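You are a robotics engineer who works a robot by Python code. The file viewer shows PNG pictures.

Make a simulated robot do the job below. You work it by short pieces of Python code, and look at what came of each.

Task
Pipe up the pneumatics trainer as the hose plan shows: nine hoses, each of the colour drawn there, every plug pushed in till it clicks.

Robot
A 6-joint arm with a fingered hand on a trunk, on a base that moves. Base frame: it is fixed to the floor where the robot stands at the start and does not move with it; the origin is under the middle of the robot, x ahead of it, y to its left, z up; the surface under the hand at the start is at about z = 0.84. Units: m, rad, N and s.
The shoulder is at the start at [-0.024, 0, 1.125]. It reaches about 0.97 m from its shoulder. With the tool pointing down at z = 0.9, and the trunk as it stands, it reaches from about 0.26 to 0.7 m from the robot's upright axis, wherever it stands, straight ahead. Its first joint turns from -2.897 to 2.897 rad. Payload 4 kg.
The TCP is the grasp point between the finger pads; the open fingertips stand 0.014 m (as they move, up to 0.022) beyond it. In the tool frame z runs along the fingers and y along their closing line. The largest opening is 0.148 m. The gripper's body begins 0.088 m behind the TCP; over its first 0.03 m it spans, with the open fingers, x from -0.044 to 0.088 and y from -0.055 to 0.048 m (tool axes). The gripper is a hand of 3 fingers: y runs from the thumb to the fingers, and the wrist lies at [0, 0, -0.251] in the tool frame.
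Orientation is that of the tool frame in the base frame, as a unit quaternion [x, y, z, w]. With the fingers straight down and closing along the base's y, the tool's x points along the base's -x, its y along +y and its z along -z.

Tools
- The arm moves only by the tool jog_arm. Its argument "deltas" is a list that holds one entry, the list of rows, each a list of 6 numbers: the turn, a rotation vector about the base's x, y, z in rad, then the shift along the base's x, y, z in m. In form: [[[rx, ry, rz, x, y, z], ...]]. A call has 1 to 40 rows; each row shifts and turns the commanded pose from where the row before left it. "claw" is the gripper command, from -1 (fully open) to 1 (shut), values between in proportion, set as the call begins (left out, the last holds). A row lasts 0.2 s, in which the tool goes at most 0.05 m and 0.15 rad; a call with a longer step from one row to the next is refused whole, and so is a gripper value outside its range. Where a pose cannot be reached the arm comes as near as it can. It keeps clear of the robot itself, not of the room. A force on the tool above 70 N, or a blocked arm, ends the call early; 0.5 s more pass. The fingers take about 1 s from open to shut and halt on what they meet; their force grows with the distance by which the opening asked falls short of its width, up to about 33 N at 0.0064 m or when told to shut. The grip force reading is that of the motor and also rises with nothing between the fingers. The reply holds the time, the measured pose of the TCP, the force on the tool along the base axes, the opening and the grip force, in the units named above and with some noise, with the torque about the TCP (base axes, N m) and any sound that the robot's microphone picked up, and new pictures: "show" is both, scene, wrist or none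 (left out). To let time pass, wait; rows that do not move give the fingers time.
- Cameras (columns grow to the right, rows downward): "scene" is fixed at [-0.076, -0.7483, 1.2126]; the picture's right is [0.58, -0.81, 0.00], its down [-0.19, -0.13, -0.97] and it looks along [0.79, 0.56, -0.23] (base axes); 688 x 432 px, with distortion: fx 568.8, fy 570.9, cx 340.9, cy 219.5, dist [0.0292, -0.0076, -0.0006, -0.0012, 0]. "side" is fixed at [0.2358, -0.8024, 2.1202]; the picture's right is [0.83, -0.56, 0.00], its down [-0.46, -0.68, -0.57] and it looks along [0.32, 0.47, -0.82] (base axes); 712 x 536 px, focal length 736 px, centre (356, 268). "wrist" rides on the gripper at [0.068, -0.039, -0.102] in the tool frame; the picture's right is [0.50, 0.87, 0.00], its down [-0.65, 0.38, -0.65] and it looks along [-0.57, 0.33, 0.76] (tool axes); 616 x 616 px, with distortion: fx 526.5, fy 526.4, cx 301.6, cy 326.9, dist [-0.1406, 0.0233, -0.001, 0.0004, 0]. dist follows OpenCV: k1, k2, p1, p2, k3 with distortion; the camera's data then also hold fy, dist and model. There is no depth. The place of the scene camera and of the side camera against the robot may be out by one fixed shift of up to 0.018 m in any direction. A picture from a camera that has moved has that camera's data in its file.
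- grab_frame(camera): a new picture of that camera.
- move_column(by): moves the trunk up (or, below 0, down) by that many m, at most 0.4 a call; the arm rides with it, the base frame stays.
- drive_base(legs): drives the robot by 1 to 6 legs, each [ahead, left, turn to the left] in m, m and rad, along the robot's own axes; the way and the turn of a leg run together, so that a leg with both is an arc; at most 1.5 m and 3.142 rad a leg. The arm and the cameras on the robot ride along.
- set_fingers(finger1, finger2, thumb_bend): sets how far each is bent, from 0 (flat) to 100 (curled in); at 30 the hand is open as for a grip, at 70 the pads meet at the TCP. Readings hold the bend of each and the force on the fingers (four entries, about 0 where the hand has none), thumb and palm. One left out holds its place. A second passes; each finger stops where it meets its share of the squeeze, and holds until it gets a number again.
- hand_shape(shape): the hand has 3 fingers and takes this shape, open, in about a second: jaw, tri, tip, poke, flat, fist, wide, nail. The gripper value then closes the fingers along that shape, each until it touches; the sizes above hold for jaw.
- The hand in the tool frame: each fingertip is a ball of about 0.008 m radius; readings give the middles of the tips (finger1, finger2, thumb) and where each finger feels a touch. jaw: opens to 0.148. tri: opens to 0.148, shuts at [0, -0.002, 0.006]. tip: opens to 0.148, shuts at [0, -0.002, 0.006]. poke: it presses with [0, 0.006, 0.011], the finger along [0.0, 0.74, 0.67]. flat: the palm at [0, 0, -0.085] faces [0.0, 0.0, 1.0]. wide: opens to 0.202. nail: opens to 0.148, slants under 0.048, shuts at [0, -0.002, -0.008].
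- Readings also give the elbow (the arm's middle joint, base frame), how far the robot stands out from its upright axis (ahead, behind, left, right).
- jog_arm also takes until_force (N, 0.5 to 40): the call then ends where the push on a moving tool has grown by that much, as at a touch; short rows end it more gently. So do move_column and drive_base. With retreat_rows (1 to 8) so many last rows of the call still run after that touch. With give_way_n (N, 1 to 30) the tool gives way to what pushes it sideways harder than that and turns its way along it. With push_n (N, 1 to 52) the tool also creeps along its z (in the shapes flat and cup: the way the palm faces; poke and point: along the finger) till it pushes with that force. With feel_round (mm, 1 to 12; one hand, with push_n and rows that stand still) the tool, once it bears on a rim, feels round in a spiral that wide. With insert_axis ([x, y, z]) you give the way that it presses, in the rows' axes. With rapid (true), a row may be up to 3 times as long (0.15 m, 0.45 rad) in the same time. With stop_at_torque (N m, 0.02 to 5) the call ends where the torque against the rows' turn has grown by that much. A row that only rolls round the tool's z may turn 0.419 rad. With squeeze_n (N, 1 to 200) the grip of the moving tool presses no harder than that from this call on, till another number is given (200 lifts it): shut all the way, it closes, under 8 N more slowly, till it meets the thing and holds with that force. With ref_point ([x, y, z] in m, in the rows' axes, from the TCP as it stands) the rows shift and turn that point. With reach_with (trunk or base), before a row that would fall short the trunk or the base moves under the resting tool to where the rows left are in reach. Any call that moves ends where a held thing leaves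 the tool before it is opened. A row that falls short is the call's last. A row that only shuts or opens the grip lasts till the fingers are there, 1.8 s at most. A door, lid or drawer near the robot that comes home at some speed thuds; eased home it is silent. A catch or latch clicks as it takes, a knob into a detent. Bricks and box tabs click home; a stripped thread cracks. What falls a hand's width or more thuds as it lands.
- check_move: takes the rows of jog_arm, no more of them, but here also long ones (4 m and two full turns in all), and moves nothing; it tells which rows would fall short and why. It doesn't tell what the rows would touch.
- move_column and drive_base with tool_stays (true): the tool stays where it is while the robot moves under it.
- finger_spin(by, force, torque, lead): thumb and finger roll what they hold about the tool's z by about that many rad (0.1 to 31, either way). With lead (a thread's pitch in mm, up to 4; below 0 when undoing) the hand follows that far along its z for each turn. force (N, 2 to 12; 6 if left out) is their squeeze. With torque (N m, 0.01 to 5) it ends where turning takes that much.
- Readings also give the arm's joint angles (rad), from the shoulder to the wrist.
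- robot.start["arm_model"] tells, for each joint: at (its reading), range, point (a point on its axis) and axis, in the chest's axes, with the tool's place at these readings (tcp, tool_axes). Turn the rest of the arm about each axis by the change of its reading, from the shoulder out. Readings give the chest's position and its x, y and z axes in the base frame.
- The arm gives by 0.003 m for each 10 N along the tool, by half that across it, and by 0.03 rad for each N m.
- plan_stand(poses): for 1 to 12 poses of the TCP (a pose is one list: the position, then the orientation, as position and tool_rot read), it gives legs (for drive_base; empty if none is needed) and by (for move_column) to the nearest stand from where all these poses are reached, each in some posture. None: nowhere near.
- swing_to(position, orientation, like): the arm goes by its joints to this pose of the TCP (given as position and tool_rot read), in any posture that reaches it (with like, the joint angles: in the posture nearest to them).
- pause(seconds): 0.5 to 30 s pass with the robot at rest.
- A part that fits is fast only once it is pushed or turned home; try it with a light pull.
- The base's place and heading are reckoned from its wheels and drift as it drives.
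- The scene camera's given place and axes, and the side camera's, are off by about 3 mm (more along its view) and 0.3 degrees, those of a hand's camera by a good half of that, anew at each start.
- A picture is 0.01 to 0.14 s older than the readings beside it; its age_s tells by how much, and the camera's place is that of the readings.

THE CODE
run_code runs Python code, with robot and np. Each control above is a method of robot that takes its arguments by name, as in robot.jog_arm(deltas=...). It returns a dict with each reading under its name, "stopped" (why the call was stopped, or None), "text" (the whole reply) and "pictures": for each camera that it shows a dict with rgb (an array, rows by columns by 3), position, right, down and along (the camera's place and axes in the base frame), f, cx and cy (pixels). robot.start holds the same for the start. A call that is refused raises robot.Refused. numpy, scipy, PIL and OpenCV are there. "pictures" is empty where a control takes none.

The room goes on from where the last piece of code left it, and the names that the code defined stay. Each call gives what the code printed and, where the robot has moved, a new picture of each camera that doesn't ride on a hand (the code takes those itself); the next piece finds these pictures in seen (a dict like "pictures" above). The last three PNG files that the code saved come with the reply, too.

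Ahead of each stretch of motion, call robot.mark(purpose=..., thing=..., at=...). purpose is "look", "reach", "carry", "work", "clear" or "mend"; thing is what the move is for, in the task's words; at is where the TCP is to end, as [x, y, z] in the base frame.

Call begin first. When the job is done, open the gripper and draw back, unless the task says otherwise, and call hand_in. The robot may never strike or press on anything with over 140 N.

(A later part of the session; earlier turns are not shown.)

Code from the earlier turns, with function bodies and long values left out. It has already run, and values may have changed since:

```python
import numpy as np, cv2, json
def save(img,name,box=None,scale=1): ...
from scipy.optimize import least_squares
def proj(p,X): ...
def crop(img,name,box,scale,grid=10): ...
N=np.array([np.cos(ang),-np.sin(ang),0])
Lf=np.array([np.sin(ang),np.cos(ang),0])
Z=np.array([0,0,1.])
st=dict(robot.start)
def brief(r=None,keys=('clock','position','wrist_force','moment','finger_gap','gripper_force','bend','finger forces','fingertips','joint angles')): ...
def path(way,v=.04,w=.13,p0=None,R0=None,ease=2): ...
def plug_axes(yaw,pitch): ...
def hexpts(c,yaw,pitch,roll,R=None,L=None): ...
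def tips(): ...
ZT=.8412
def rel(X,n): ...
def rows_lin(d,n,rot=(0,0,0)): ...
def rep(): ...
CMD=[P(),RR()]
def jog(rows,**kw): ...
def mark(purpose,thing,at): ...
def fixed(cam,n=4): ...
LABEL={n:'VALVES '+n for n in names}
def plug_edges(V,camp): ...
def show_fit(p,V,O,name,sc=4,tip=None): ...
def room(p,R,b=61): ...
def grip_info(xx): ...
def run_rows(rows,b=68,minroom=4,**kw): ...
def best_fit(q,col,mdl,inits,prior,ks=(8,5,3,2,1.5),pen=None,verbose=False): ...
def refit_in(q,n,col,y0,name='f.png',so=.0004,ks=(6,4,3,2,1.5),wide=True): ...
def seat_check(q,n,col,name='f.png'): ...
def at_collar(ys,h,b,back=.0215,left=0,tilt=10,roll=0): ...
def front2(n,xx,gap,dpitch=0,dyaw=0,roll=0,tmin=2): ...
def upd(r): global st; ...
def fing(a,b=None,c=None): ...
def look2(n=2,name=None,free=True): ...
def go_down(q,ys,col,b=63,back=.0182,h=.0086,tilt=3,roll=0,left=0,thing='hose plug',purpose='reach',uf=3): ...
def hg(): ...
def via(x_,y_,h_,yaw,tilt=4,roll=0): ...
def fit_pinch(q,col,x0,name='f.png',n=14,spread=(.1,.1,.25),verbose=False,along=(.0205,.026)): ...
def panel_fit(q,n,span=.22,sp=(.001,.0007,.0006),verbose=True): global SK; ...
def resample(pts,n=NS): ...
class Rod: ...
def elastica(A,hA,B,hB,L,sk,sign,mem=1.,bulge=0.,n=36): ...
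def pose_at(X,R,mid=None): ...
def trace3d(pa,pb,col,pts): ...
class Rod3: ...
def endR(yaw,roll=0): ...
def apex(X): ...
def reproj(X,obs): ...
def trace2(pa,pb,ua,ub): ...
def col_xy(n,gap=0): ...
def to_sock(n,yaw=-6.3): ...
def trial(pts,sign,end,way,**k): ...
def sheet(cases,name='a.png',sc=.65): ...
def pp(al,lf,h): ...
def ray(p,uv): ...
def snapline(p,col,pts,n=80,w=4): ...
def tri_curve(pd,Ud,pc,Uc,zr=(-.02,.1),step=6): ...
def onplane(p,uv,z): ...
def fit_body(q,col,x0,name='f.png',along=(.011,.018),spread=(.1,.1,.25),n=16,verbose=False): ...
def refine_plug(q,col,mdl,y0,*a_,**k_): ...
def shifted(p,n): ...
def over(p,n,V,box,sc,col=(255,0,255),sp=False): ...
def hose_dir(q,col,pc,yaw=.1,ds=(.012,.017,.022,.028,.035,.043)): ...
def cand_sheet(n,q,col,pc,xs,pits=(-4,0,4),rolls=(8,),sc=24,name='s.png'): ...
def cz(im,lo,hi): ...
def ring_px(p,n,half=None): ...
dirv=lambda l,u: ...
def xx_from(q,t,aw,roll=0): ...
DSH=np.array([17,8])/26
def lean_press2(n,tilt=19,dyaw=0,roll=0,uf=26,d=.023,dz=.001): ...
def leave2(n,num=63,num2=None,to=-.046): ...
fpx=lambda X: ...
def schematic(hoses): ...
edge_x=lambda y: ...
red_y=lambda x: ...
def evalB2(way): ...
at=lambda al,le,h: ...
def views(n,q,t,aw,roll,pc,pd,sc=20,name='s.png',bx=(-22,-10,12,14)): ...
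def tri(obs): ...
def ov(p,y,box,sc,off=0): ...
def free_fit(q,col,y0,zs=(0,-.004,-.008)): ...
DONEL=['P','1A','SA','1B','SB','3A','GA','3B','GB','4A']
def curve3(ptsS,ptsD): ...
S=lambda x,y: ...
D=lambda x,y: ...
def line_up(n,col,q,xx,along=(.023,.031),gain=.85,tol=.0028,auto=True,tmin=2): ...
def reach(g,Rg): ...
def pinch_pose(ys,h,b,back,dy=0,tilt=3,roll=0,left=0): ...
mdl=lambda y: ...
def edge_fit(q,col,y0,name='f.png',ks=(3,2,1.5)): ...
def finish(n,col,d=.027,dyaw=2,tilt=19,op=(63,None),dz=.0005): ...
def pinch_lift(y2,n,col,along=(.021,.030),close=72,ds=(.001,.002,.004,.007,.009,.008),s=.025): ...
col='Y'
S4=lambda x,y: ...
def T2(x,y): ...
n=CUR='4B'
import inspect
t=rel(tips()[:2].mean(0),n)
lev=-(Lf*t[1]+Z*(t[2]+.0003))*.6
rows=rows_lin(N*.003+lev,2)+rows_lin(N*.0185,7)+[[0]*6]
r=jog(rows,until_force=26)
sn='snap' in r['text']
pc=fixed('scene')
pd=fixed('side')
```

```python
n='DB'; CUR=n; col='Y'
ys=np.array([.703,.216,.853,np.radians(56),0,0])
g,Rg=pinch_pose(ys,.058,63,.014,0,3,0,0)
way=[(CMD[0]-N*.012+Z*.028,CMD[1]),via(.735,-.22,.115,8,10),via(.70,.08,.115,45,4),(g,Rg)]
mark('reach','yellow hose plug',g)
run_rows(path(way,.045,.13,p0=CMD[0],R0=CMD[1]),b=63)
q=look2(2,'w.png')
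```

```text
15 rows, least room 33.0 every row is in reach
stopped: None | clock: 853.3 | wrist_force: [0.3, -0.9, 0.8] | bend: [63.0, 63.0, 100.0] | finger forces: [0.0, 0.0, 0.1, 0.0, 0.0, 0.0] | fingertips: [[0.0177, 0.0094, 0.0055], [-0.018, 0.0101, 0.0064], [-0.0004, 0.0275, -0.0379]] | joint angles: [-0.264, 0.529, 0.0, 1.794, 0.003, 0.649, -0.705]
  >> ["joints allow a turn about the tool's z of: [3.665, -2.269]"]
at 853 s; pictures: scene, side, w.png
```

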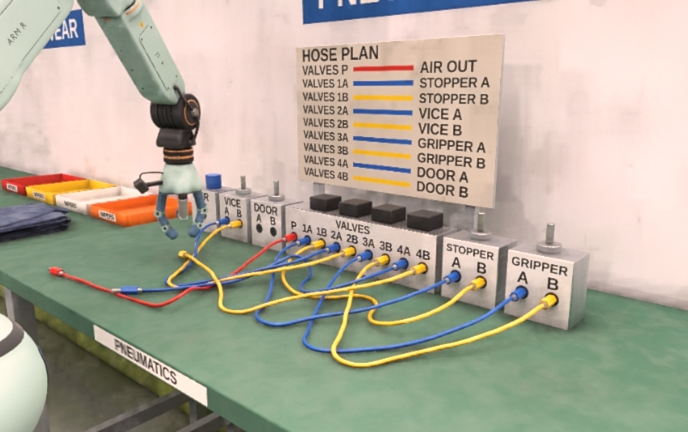

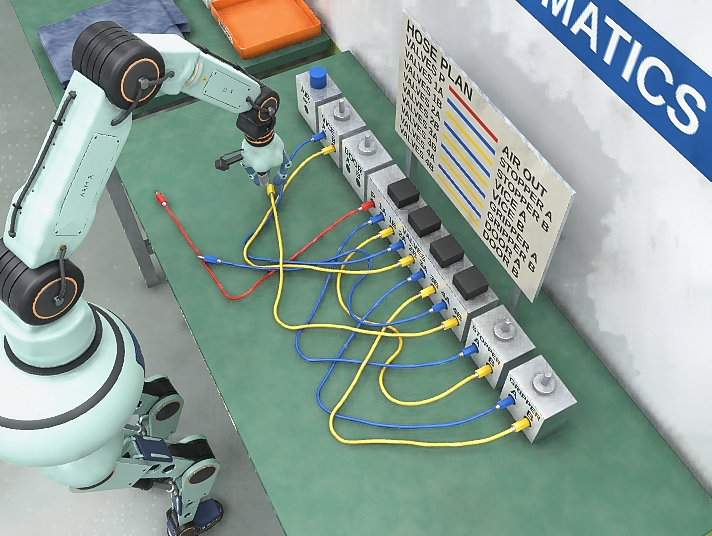

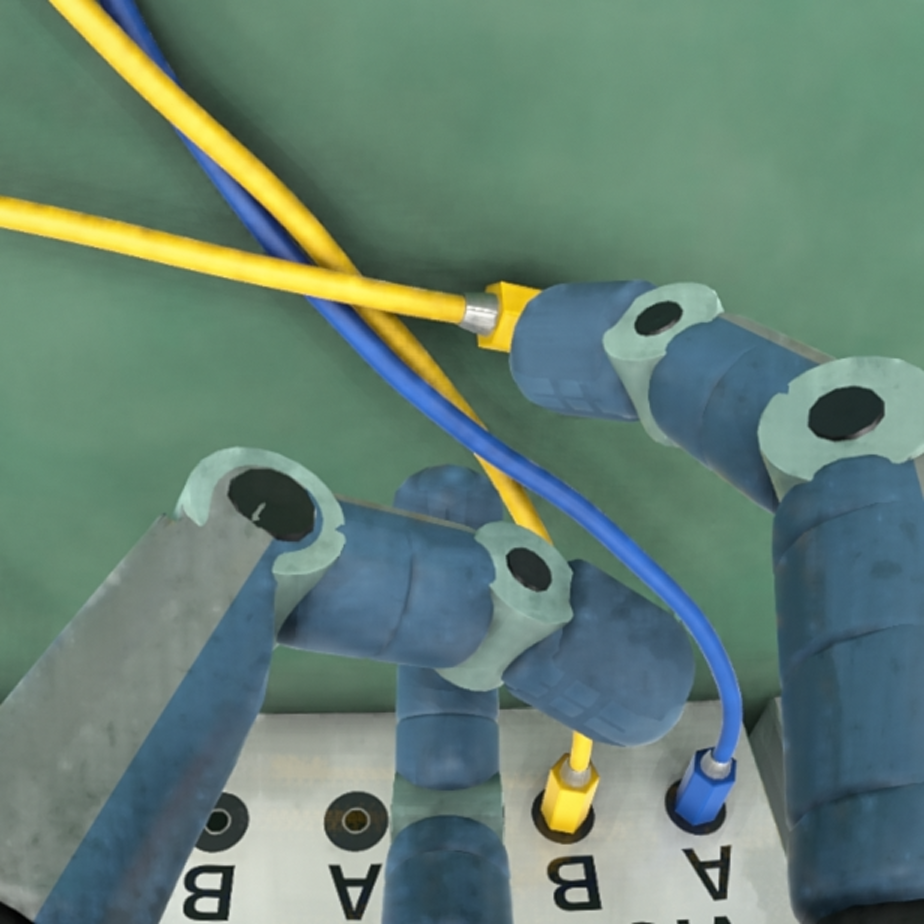

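```python
pc=fixed('scene'); pd=fixed('side')
save(np.hstack([crop(pc['rgb'],None,(165,235,215,280),14,5)[:630],crop(pd['rgb'],None,(250,172,300,217),14,5)[:630]]),'s.png')
save(crop(q['rgb'],None,(220,160,400,270),6,10),'d.png')
for z in (.849,.855,.86,.865,.87):
    X=onplane(q,(320.7,208.7),z); print(z,X.round(4),(proj(pd,X)[0]+DSH).round(1),proj(pc,X)[0].round(1))
```

```text
0.849 [0.7003 0.2051 0.849 ] [271.  195.5] [184.6 256.6]
0.855 [0.6969 0.2049 0.855 ] [269.5 194.5] [183.2 254.3]
0.86 [0.694  0.2046 0.86  ] [268.2 193.6] [182.1 252.4]
0.865 [0.6911 0.2044 0.865 ] [266.9 192.7] [180.9 250.5]
0.87 [0.6882 0.2042 0.87  ] [265.6 191.9] [179.7 248.6]
at 853 s; pictures: s.png, d.png
```

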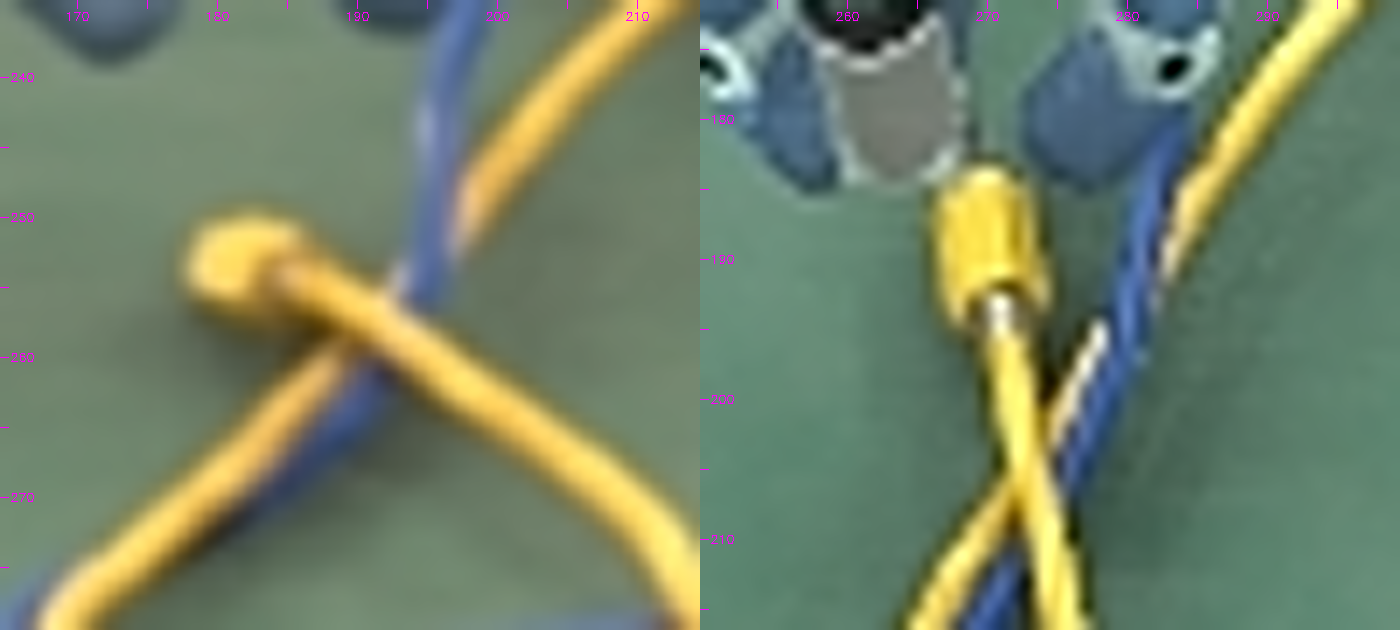

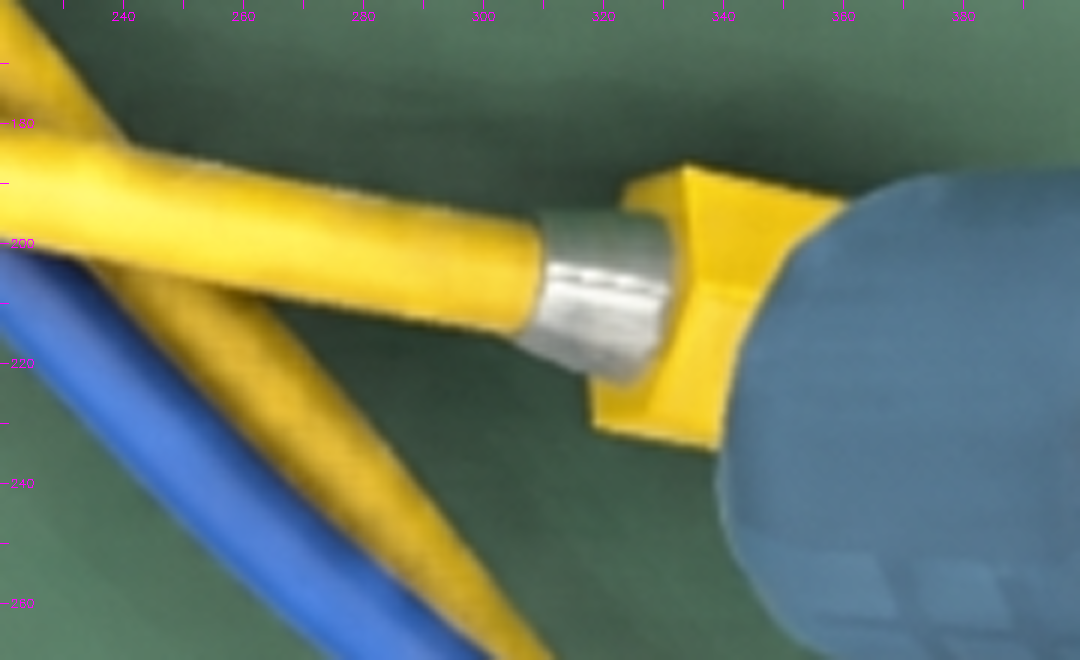

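```python
Xc,res=tri([(q,(320.7,208.7)),(pc,(184.8,253.8)),(pd,np.array((270.8,194.2))-DSH)]); print(Xc,res)
# hose direction
Xh,res=tri([(q,(232,192)),(pd,np.array((272.8,205.5))-DSH)]); print('crossing',Xh,res)
d=Xc-Xh; yaw0=np.arctan2(d[1],d[0]); print(np.degrees(yaw0),np.degrees(np.arcsin(d[2]/np.linalg.norm(d))))
a0=plug_axes(yaw0,0)[0]; y0=np.r_[Xc+a0*.018-Z*.002,yaw0,.1,0]
mdl=lambda y: hexpts(y[:3],y[3],y[4],y[5])
best=[]
for ro in (0,.25,-.25,.5):
  for pi_ in (-.1,0,.1):
    b=best_fit(q,col,mdl,[np.r_[Xc+plug_axes(yaw0,pi_)[0]*.018,yaw0,pi_,ro]],lambda y:np.tile([(y[2]-plug_axes(y[3],y[4])[0][2]*.018-Xc[2])/.001*.13,(y[3]-yaw0)/.05*.13,(y[4])/.15*.13],9),ks=(6,4,3,2,1.5))
    if b is not None: best.append((len(b[1][1])/(.1+b[1][2]),b[1]))
y,O,md,sd=max(best,key=lambda t:t[0])[1]; show_fit(q,mdl(y),O,'f.png'); print(y[:3],np.degrees(y[3:]),md,len(O),plug_axes(y[3],y[4])[0])
a,b_,_=plug_axes(y[3],0); loc=lambda X: ((X-[y[0],y[1],ZT])@np.array([a,b_,Z]).T*1e3).round(1)
for nm,pts in (('Y1',[(213,160),(250,210),(280,245),(300,268),(330,320),(355,352)]),('B1',[(175,148),(225,215),(260,248),(300,280),(350,313),(400,352)])):
    print(nm,[[loc(onplane(q,uv,z)).tolist() for z in (.845,.853)] for uv in pts])
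```

```text
[0.6992 0.2042 0.8547] [array([-1.6,  6. ]), array([-0.5,  0.5]), array([-0.3,  0.1])]
crossing [0.6892 0.1769 0.8504] [array([-0.8, -2.8]), array([ 0.3, -0.3])]
69.99745288538458 8.466064289404576
[0.7011 0.2215 0.8576] [75.8939  9.7674 -3.1296] 0.055754854891420035 28 [0.2402 0.9558 0.1696]
Y1 [[[-52.9, 7.4, 3.8], [-52.5, 11.2, 11.8]], [[-39.2, -9.3, 3.8], [-39.5, -4.7, 11.8]], [[-27.1, -22.1, 3.8], [-27.9, -16.8, 11.8]], [[-18.2, -31.2, 3.8], [-19.6, -25.5, 11.8]], [[-1.9, -55.3, 3.8], [-4.0, -48.4, 11.8]], [[12.7, -72.2, 3.8], [9.8, -64.4, 11.8]]]
B1 [[[-65.0, 10.0, 3.8], [-64.0, 13.6, 11.8]], [[-47.5, -12.3, 3.8], [-47.4, -7.6, 11.8]], [[-34.0, -24.3, 3.8], [-34.5, -18.9, 11.8]], [[-17.3, -36.7, 3.8], [-18.7, -30.8, 11.8]], [[5.4, -50.6, 3.8], [2.9, -43.9, 11.8]], [[32.5, -69.9, 3.8], [28.6, -62.3, 11.8]]]
at 853 s; pictures: f.png
```

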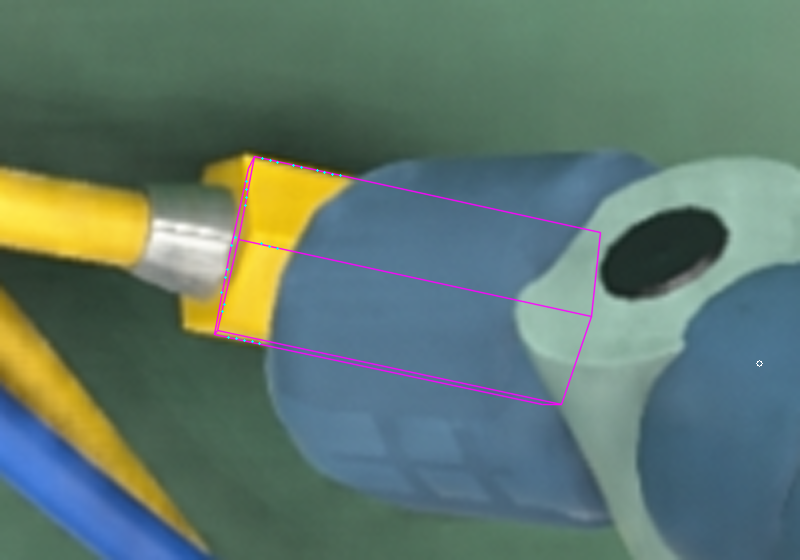

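```python
best=[]
for ro in (0,.25,-.25,.5):
  for pi_ in (-.25,-.15,-.05):
   for yw in (66,72):
    Xc2=onplane(q,(320.7,208.7),.8535)
    b=best_fit(q,col,mdl,[np.r_[Xc2+plug_axes(np.radians(yw),pi_)[0]*.018,np.radians(yw),pi_,ro]],lambda y:np.tile([(y[2]-plug_axes(y[3],y[4])[0][2]*.018-.854)/.002*.13,(y[3]-yaw0)/.1*.13,(y[4]+.15)/.2*.13],9),ks=(4,3,2,1.5))
    if b is not None: best.append((len(b[1][1])/(.1+b[1][2]),b[1]))
best.sort(key=lambda t:-t[0])
for s_,(y,O,md,sd) in best[:5]: print(round(s_),y[:3],np.degrees(y[3:]).round(1),round(md,2),len(O))
y,O,md,sd=best[0][1]; show_fit(q,mdl(y),O,'f.png')
ims=[]
for p_,off,box in ((pc,0,(165,235,215,280)),(pd,DSH,(250,172,300,217))):
    im=crop(p_['rgb'],None,box,14,0); V=mdl(y); uv=proj(p_,V)+off; f=lambda v: tuple(np.round((v-box[:2]+.5)*14-.5).astype(int))
    for i,j,s in plug_edges(V,p_['position']): cv2.line(im,f(uv[i]),f(uv[j]),(255,0,255),1,cv2.LINE_AA)
    ims.append(im)
save(np.hstack(ims),'s.png')
```

```text
226 [0.7059 0.2194 0.8474] [ 66.8  -8.7 -10.1] 0.06 37
203 [0.7024 0.2193 0.8536] [68.  -6.9 -3.7] 0.06 33
202 [0.7034 0.2194 0.8518] [67.8 -7.5 -5.2] 0.05 30
200 [0.7055 0.2194 0.8481] [66.9 -8.1 -9.3] 0.08 35
199 [0.7027 0.2193 0.853 ] [68.  -7.3 -4.2] 0.06 32
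at 853 s; pictures: f.png, s.png
```

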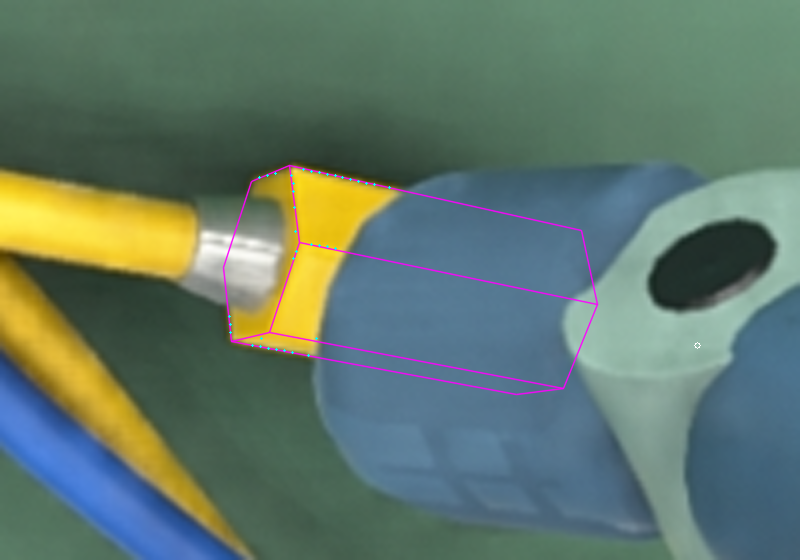

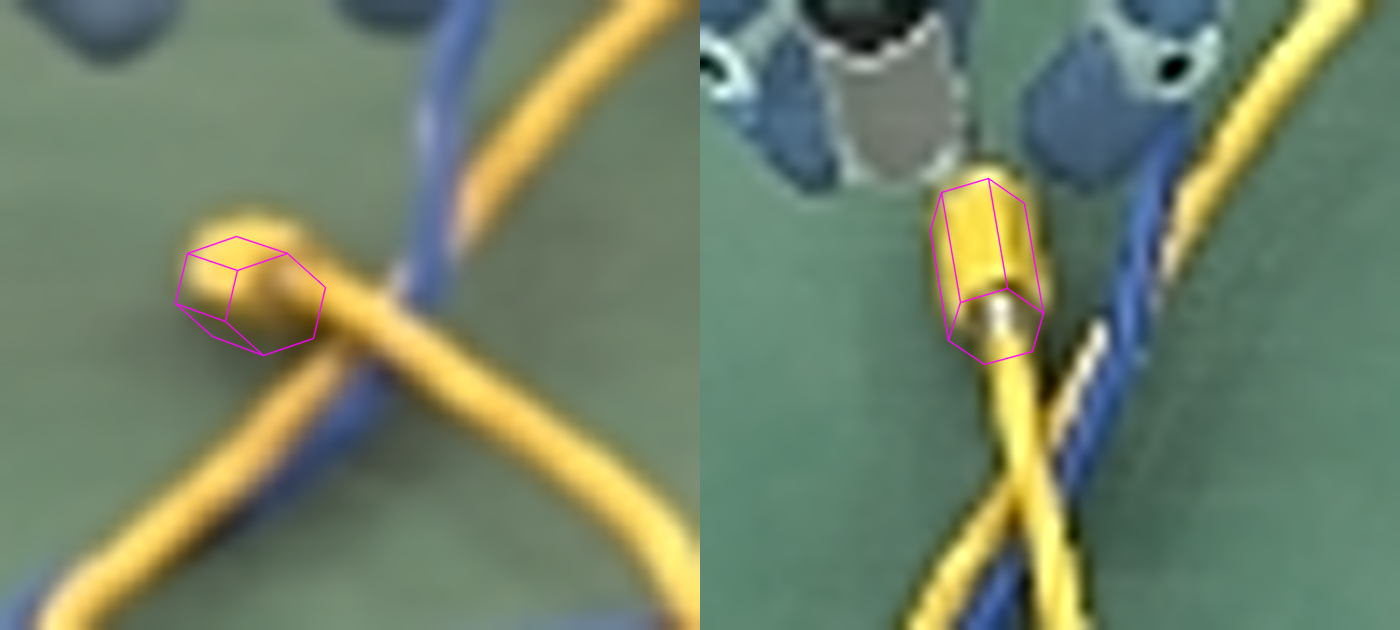

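```python
ys=np.array([.7037,.2194,.8512,np.radians(67.7),np.radians(-7.5),np.radians(-6)])
a,b_,_=plug_axes(ys[3],0); loc=lambda X: ((X-[ys[0],ys[1],ZT])@np.array([a,b_,Z]).T*1e3).round(1)
for nm,pts in (('Y1',[(213,160),(250,210),(280,245),(300,268),(330,320)]),('B1',[(225,215),(260,248),(300,280),(350,313)])):
    print(nm,[[loc(onplane(q,uv,z)).tolist() for z in (.846,.853)] for uv in pts])
g,Rg=at_collar(ys,.0125,63,back=.020,left=.003,tilt=5); print(reach(g,Rg), room(g,Rg,63), g-CMD[0])
```

```text
Y1 [[[-52.5, 3.5, 4.8], [-52.6, 6.8, 11.8]], [[-36.7, -11.0, 4.8], [-37.5, -7.0, 11.8]], [[-22.9, -21.8, 4.8], [-24.3, -17.4, 11.8]], [[-13.0, -29.6, 4.8], [-14.8, -24.8, 11.8]], [[6.6, -51.0, 4.8], [3.8, -45.3, 11.8]]]
B1 [[[-44.4, -15.1, 4.8], [-44.9, -11.0, 11.8]], [[-29.5, -25.0, 4.8], [-30.6, -20.4, 11.8]], [[-11.3, -34.9, 4.8], [-13.2, -29.9, 11.8]], [[13.1, -45.3, 4.8], [10.1, -39.9, 11.8]]]
every row is in reach (np.float64(129.2), 19) [ 0.     -0.0036 -0.0459]
at 853 s; pictures: scene, side
```

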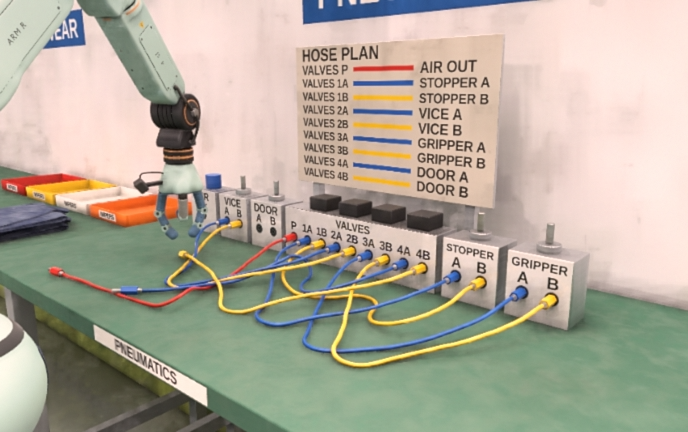

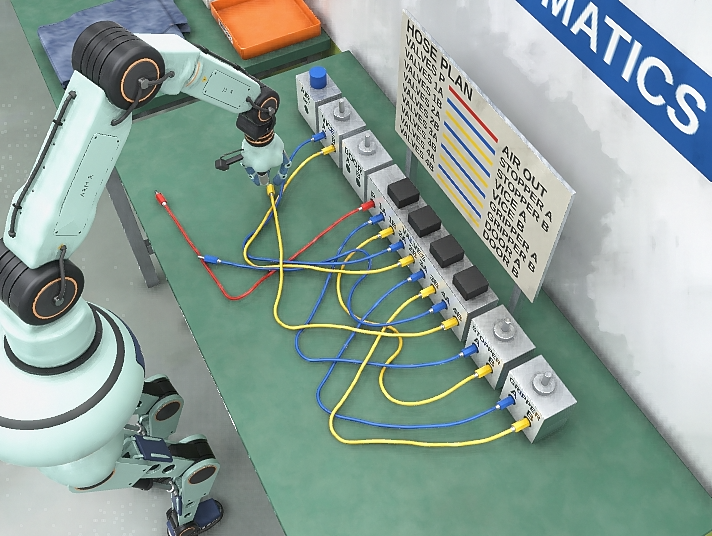

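```python
q,y2,tp=go_down(q,ys,col,b=63,back=.020,h=.0125,tilt=3,left=.0035,thing='yellow hose plug')
```

```text
stopped: None | clock: 855.8 | wrist_force: [0.2, 0.3, -0.6] | finger forces: [0.0, 0.0, 0.0, 0.0, 0.1, 0.0] | bend: [63.0, 63.0, 100.0]
  >> ["joints allow a turn about the tool's z of: [3.84, -2.094]"]
   refit [702.6 216.7 851.2] free z off -1.1 [67.4 -3.5 -7.2] fit 0.06 132
   tips (along,left,height) [[-18.3, 22.0, 15.3], [-17.5, -13.7, 14.4]]
at 856 s; pictures: scene, side, w.png, f.png
```

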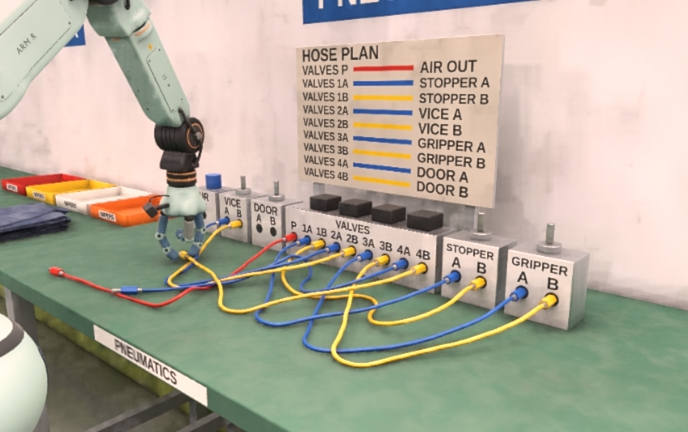

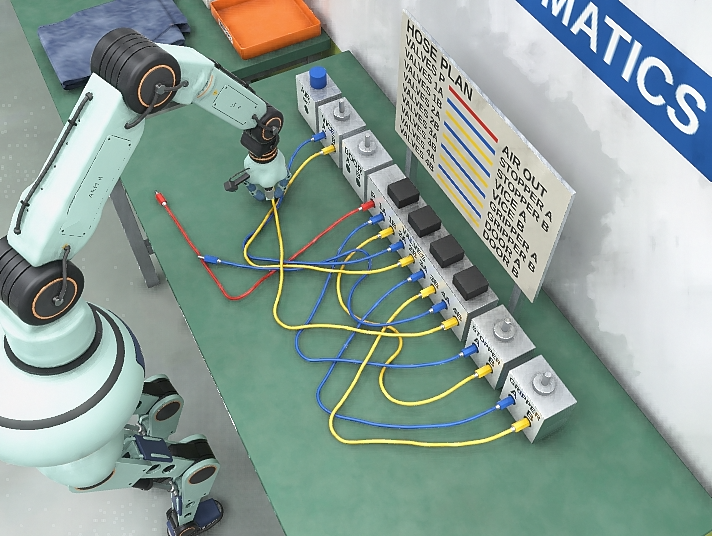

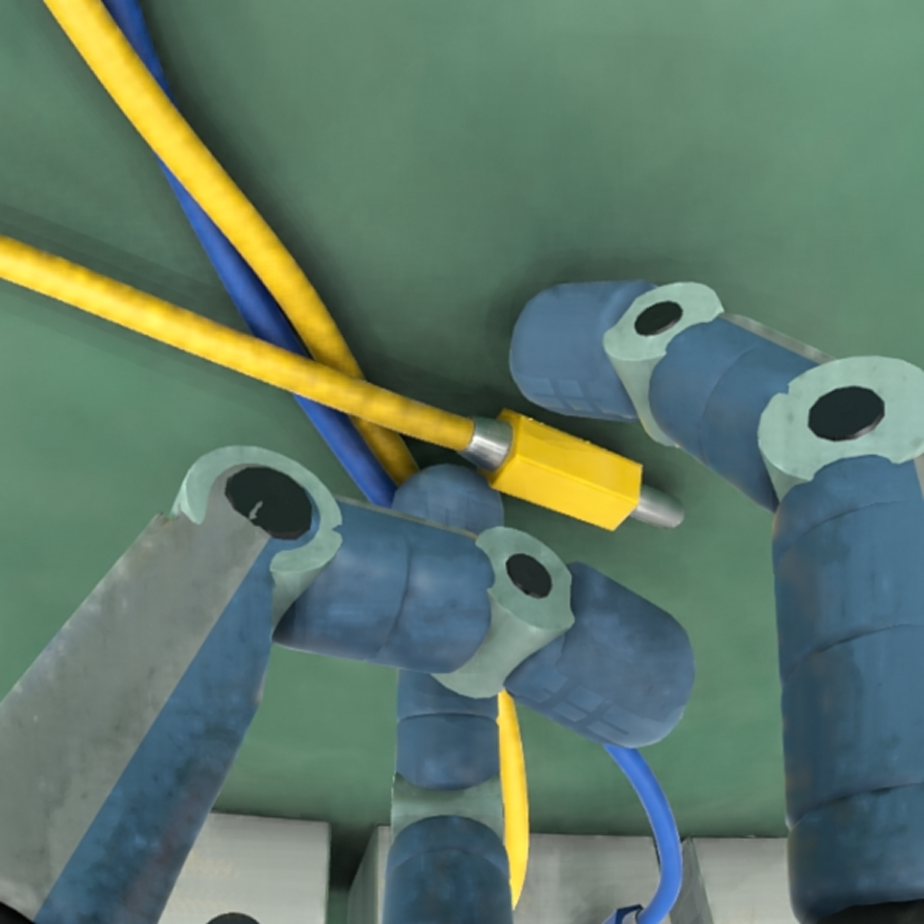

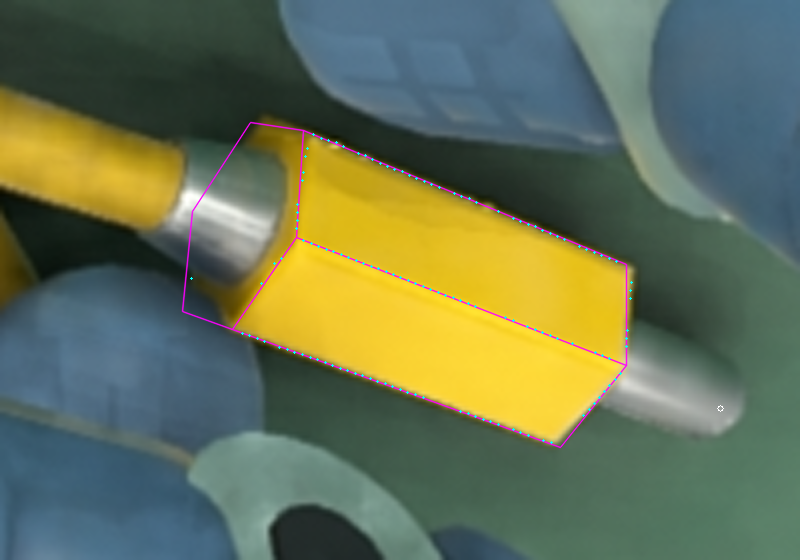

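```python
mark('reach','yellow hose plug',CMD[0]-Z*.0036)
jog(rows_lin(-Z*.0036,2),until_force=4); brief(keys=('wrist_force','finger forces','fingertips'))
t=tips(); print(((t[:2]-[y2[0],y2[1],ZT])@np.array([a,b_,Z]).T*1e3).round(1))
q,xx=pinch_lift(y2,n,col,(.020,.030)); grip_info(xx); print(st['fingertips'],st['finger forces'])
```

```text
stopped: None | wrist_force: [-0.1, -0.1, 0.6] | finger forces: [0.1, 0.2, 0.0, 0.1, 0.1, 0.0] | fingertips: [[0.0177, 0.0094, 0.0055], [-0.018, 0.0101, 0.0064], [-0.0001, 0.0291, -0.0382]]
  >> ["joints allow a turn about the tool's z of: [3.84, -2.094]"]
[[-18.6  21.7   9.8]
 [-18.  -14.    8.9]]
[[0.0046, 0.0017, 0.0057], [-0.0113, 0.003, 0.0056], [-0.0001, 0.0299, -0.0385]] 8.0 [0.5, 0.2, 0.0, 0.0, 0.0, 0.0] [-0.8, 0.7, 0.6]
stopped: None | clock: 859.8 | position: [0.6887, 0.1931, 0.8889] | wrist_force: [-0.1, -0.8, -0.8] | bend: [71.0, 68.0, 100.0] | finger forces: [0.1, 0.0, 0.0, 0.0, 0.0, 0.0] | fingertips: [[0.0046, 0.0017, 0.0057], [-0.0113, 0.003, 0.0056], [-0.0001, 0.0299, -0.0385]]
  >> ["joints allow a turn about the tool's z of: [3.84, -2.094]"]
half gap 8.0
   pinch fit: along,left,up [33.5  0.7 -3.9] yaw,pitch,roll [10.5 25.8 -8.5] fit 0.02 33 cost 1073 sd [1.8 0.9 2.6 2.1 2.1 1.4]
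   grip along,below 33.5 3.9
[[0.0046, 0.0017, 0.0057], [-0.0113, 0.003, 0.0056], [-0.0001, 0.0299, -0.0385]] [0.1, 0.0, 0.0, 0.0, 0.0, 0.0]
at 860 s; pictures: scene, side, w.png, f.png
```

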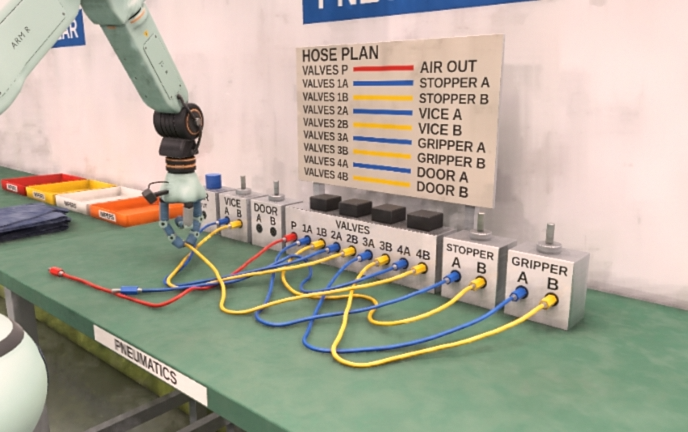

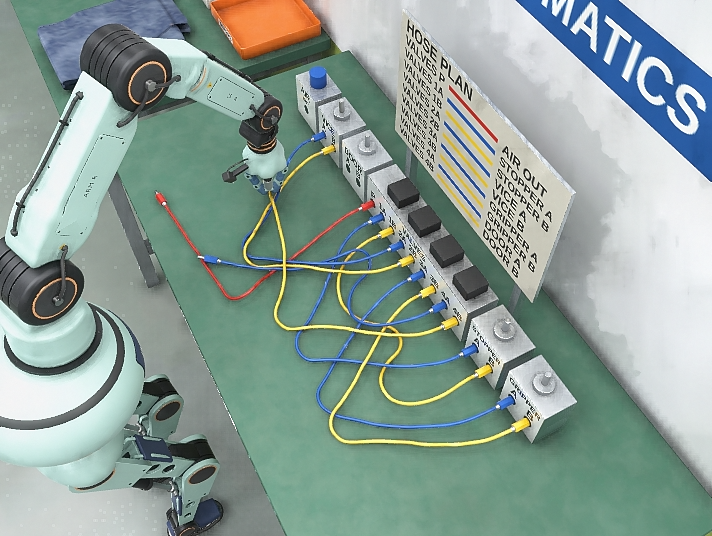

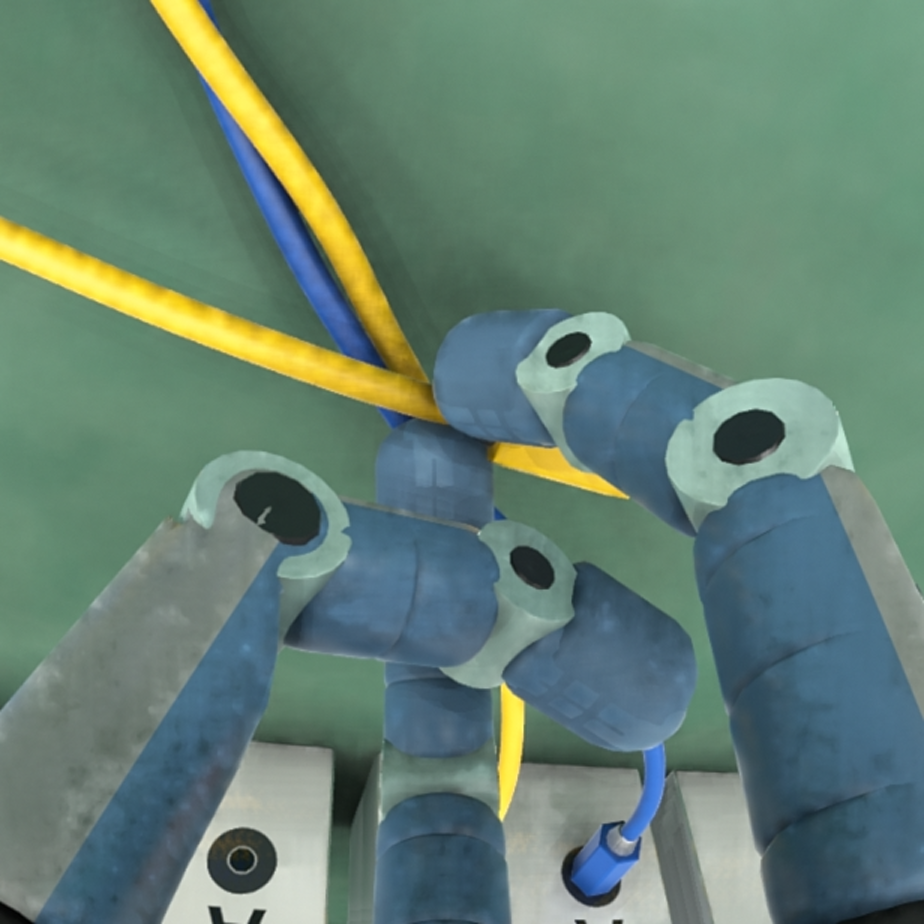

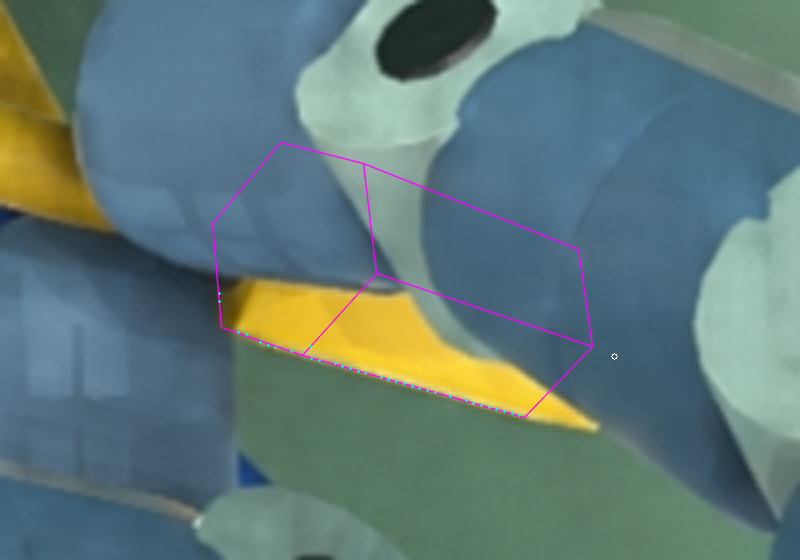

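```python
pc=fixed('scene'); pd=fixed('side')
save(np.hstack([crop(pc['rgb'],None,(160,215,210,260),14,5)[:630],crop(pd['rgb'],None,(245,165,295,210),14,5)[:630]]),'s.png')
save(crop(q['rgb'],None,(270,240,450,370),6,10),'d.png')
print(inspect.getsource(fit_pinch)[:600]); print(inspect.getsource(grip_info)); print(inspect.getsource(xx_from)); print(st['fingertips'], st.get('touch'))
r=upd(robot.pause(seconds=.5)) if False else None
```

```text
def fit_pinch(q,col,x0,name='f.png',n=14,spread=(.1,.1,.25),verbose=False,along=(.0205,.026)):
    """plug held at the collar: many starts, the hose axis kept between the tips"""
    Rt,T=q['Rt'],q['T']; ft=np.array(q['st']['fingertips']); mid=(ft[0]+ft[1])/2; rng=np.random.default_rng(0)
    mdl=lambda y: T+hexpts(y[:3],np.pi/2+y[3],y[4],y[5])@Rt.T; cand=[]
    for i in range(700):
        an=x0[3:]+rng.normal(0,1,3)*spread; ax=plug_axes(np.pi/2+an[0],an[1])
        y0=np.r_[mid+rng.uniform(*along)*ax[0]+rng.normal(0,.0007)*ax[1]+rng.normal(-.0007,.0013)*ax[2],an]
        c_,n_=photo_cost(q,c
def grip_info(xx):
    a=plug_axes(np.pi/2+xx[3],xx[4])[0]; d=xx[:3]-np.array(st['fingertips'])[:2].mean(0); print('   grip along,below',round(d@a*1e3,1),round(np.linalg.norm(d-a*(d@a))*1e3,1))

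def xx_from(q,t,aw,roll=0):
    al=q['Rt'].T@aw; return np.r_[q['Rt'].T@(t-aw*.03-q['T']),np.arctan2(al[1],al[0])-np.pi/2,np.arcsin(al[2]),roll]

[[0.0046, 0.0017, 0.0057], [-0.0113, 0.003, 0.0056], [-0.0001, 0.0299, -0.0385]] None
at 860 s; pictures: s.png, d.png
```

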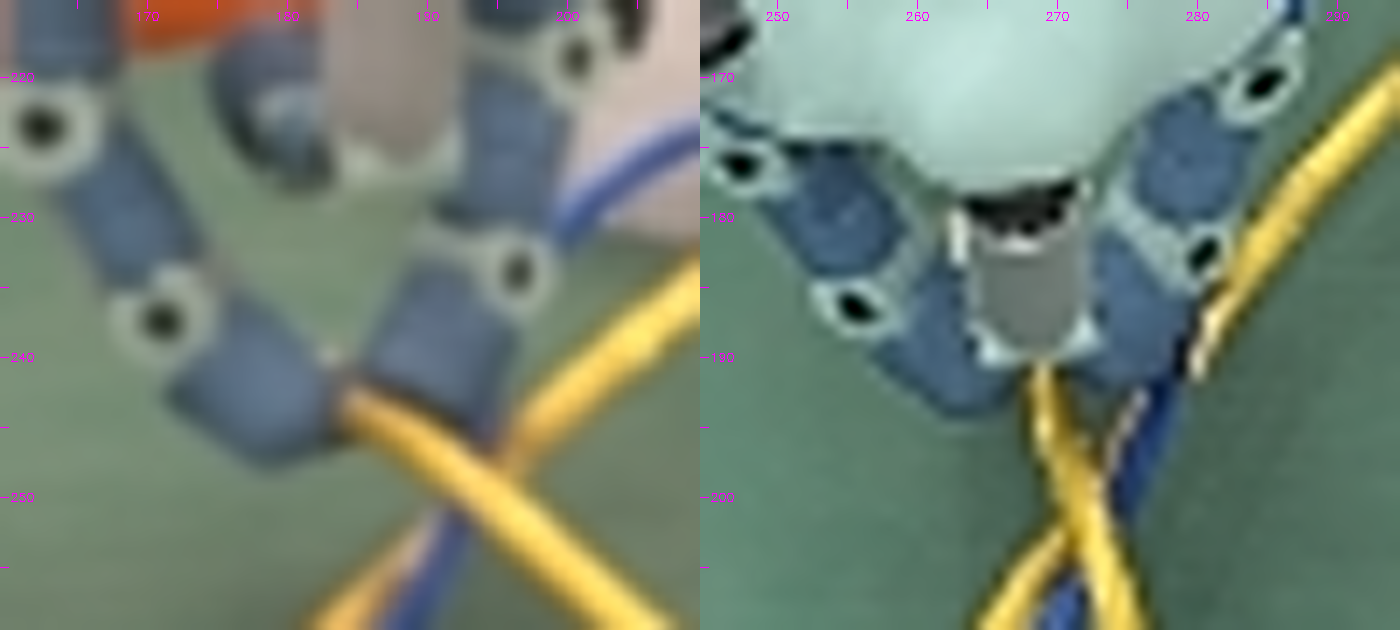

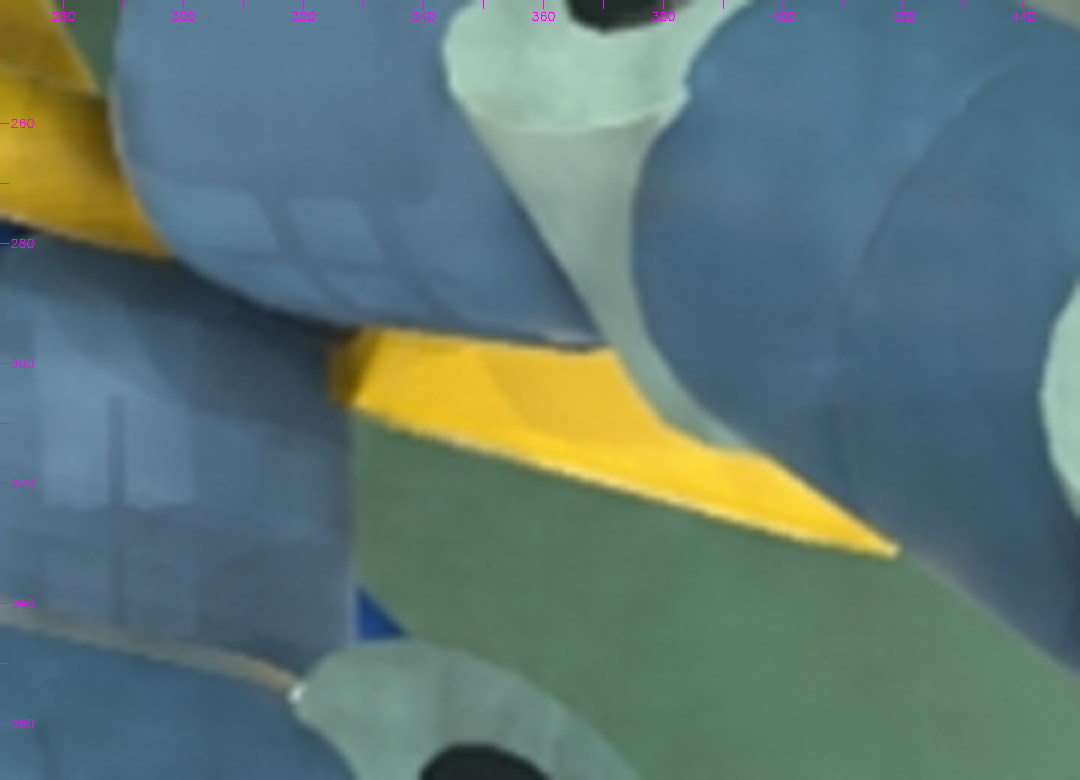

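```python
def corner_fit(q,obs,x0,sig=(.0007,.0012)):
    Rt,T=q['Rt'],q['T']; mid=np.array(q['st']['fingertips'])[:2].mean(0)
    mdl=lambda y: T+hexpts(y[:3],np.pi/2+y[3],y[4],y[5])@Rt.T
    def f(y):
        uv=proj(q,mdl(y)); ax=plug_axes(np.pi/2+y[3],y[4]); d=y[:3]-mid
        return np.r_[np.concatenate([uv[i]-o for i,o in obs])/.6,d@ax[1]/sig[0],(d@ax[2])/sig[1],(d@ax[0]-.025)/.004,(y[5]-x0[5])/.15,(y[4]-x0[4])/.15]
    o=least_squares(f,x0,x_scale=[.001]*3+[.03]*3); y=o.x; ax=plug_axes(np.pi/2+y[3],y[4]); d=y[:3]-mid
    print('along,left,up',(np.array([d@ax[0],-d@ax[1],-d@ax[2]])*1e3).round(1),np.degrees(y[3:]).round(1),'cost',round(o.cost,2)); return y,mdl
mid=np.array(st['fingertips'])[:2].mean(0); x0=np.r_[mid+plug_axes(np.pi/2,0)[0]*.025,0,0,-.1]
V=q['T']+hexpts(x0[:3],np.pi/2,0,-.1)@q['Rt'].T; print(np.c_[np.arange(12),proj(q,V).round(1)])
```

```text
[[  0.  402.7 360.4]
 [  1.  405.9 335.8]
 [  2.  422.4 315.8]
 [  3.  437.3 319.6]
 [  4.  434.7 345.8]
 [  5.  416.6 366.5]
 [  6.  318.4 323.2]
 [  7.  323.9 297.8]
 [  8.  339.4 275.4]
 [  9.  350.9 277.2]
 [ 10.  345.7 304.2]
 [ 11.  328.6 327.7]]
at 860 s; pictures: none, as the robot has not moved
```

```python
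for ro in (-.12,.1,.3):
    x0[5]=ro; y,m_=corner_fit(q,[(11,np.array((328.5,306.5))),(5,np.array((419,331.)))],x0)
x0[5]=-.1; y,m_=corner_fit(q,[(11,np.array((328.5,306.5))),(5,np.array((419,331.)))],x0)
def overlay(V,ps,sc=14,half=25,name='s.png'):
    ims=[]
    for p_,off in ps:
        uv=proj(p_,V)+off; c=uv.mean(0).astype(int); h_=half if p_['f']!=526.5 else 90; s_=sc if p_['f']!=526.5 else sc*half/90
        box=np.array((c[0]-h_,c[1]-int(h_*.8),c[0]+h_,c[1]+int(h_*.8))); im=crop(p_['rgb'],None,box,s_,0); f=lambda v: tuple(np.round((v-box[:2]+.5)*s_-.5).astype(int))
        for i,j,s in plug_edges(V,p_['position']): cv2.line(im,f(uv[i]),f(uv[j]),(255,0,255),1,cv2.LINE_AA)
        ims.append(cv2.resize(im,(600,480)))
    save(np.hstack(ims),name)
overlay(m_(y),[(q,0),(pc,0),(pd,DSH)])
```

```text
along,left,up [21.9  0.9 -2.2] [ -5.1   8.2 -22.8] cost 4.96
along,left,up [22.5  1.3 -3. ] [ -5.7   7.5 -13.5] cost 8.01
along,left,up [23.4  1.7 -3.9] [-6.6  6.5  0.5] cost 10.93
along,left,up [22.   0.9 -2.2] [ -5.1   8.1 -22.1] cost 5.21
at 860 s; pictures: s.png
```

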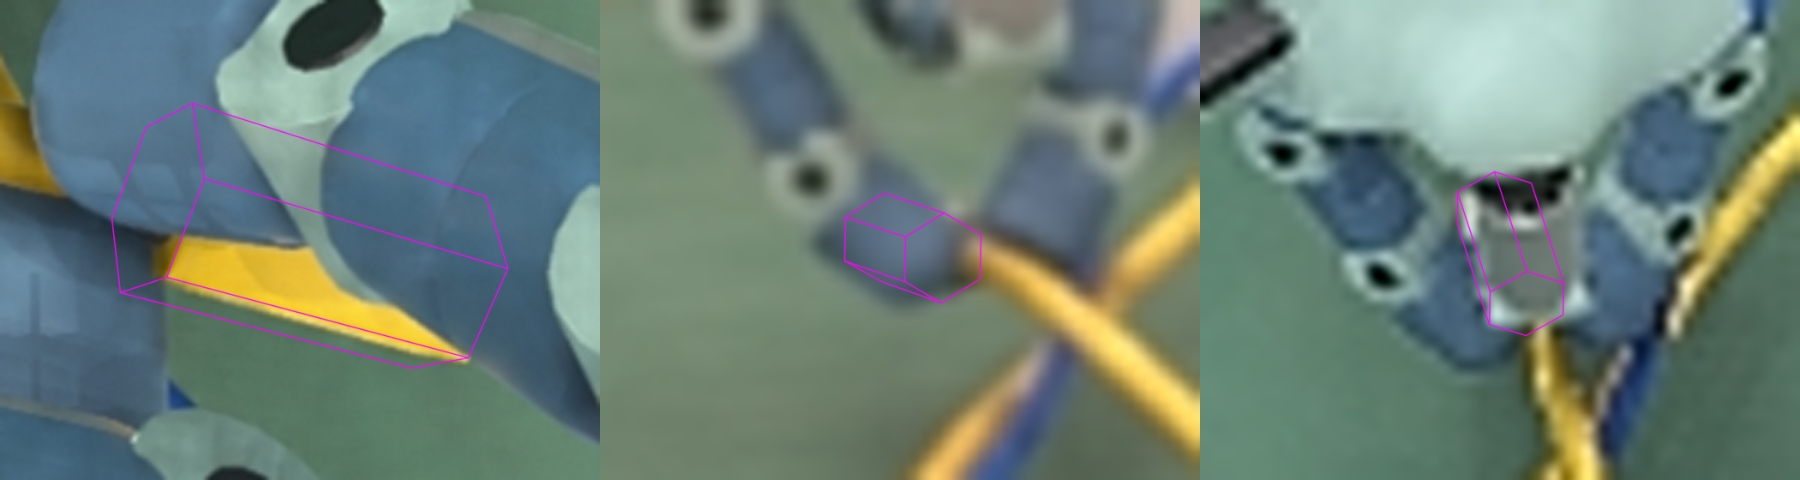

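```python
x0[5]=0; y,m_=corner_fit(q,[(11,np.array((328.5,306.5))),(5,np.array((419,331.))),(0,np.array((405,329.5)))],x0)
overlay(m_(y),[(q,0),(pc,0),(pd,DSH)]); xx=y
p1,R1=front2(n,xx,.020,tmin=3,dyaw=0); print(np.degrees(np.arcsin(R1[:,2]@N)))
way=[via(.725,.175,.062,42,5),via(.765,.125,.056,10,7),(p1,R1)]
mark('carry','plug to '+LABEL[n],p1)
run_rows(path(way,.018,.10,p0=CMD[0],R0=CMD[1]),b=69)
q=look2(2,'w.png'); panel_fit(q,n); print(st['fingertips'])
```

```text
along,left,up [22.8  1.1 -3.5] [ -6.4   6.6 -11.6] cost 8.17
6.583949934031338
15 rows, least room 44.0 every row is in reach
stopped: None | clock: 863.6 | wrist_force: [-0.3, 1.1, -0.7] | bend: [71.0, 68.0, 100.0] | finger forces: [0.3, 0.2, 0.1, 0.0, 0.0, 0.0] | fingertips: [[0.0061, 0.0018, 0.0045], [-0.0113, 0.0044, 0.0056], [-0.0001, 0.0299, -0.0385]] | joint angles: [-0.099, 0.679, 0.0, 1.52, -0.059, 0.695, 0.267]
  >> ['touch: [[0.0051, 0.0093, 0.006], -, -]', "joints allow a turn about the tool's z of: [2.618, -3.142]"]
   ring arcs {'DA': 32, '1A': 6, '2A': 6} shift [-2.5  0.1 -0.8]
[[0.0061, 0.0018, 0.0045], [-0.0113, 0.0044, 0.0056], [-0.0001, 0.0299, -0.0385]]
at 864 s; pictures: scene, side, s.png, w.png
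```

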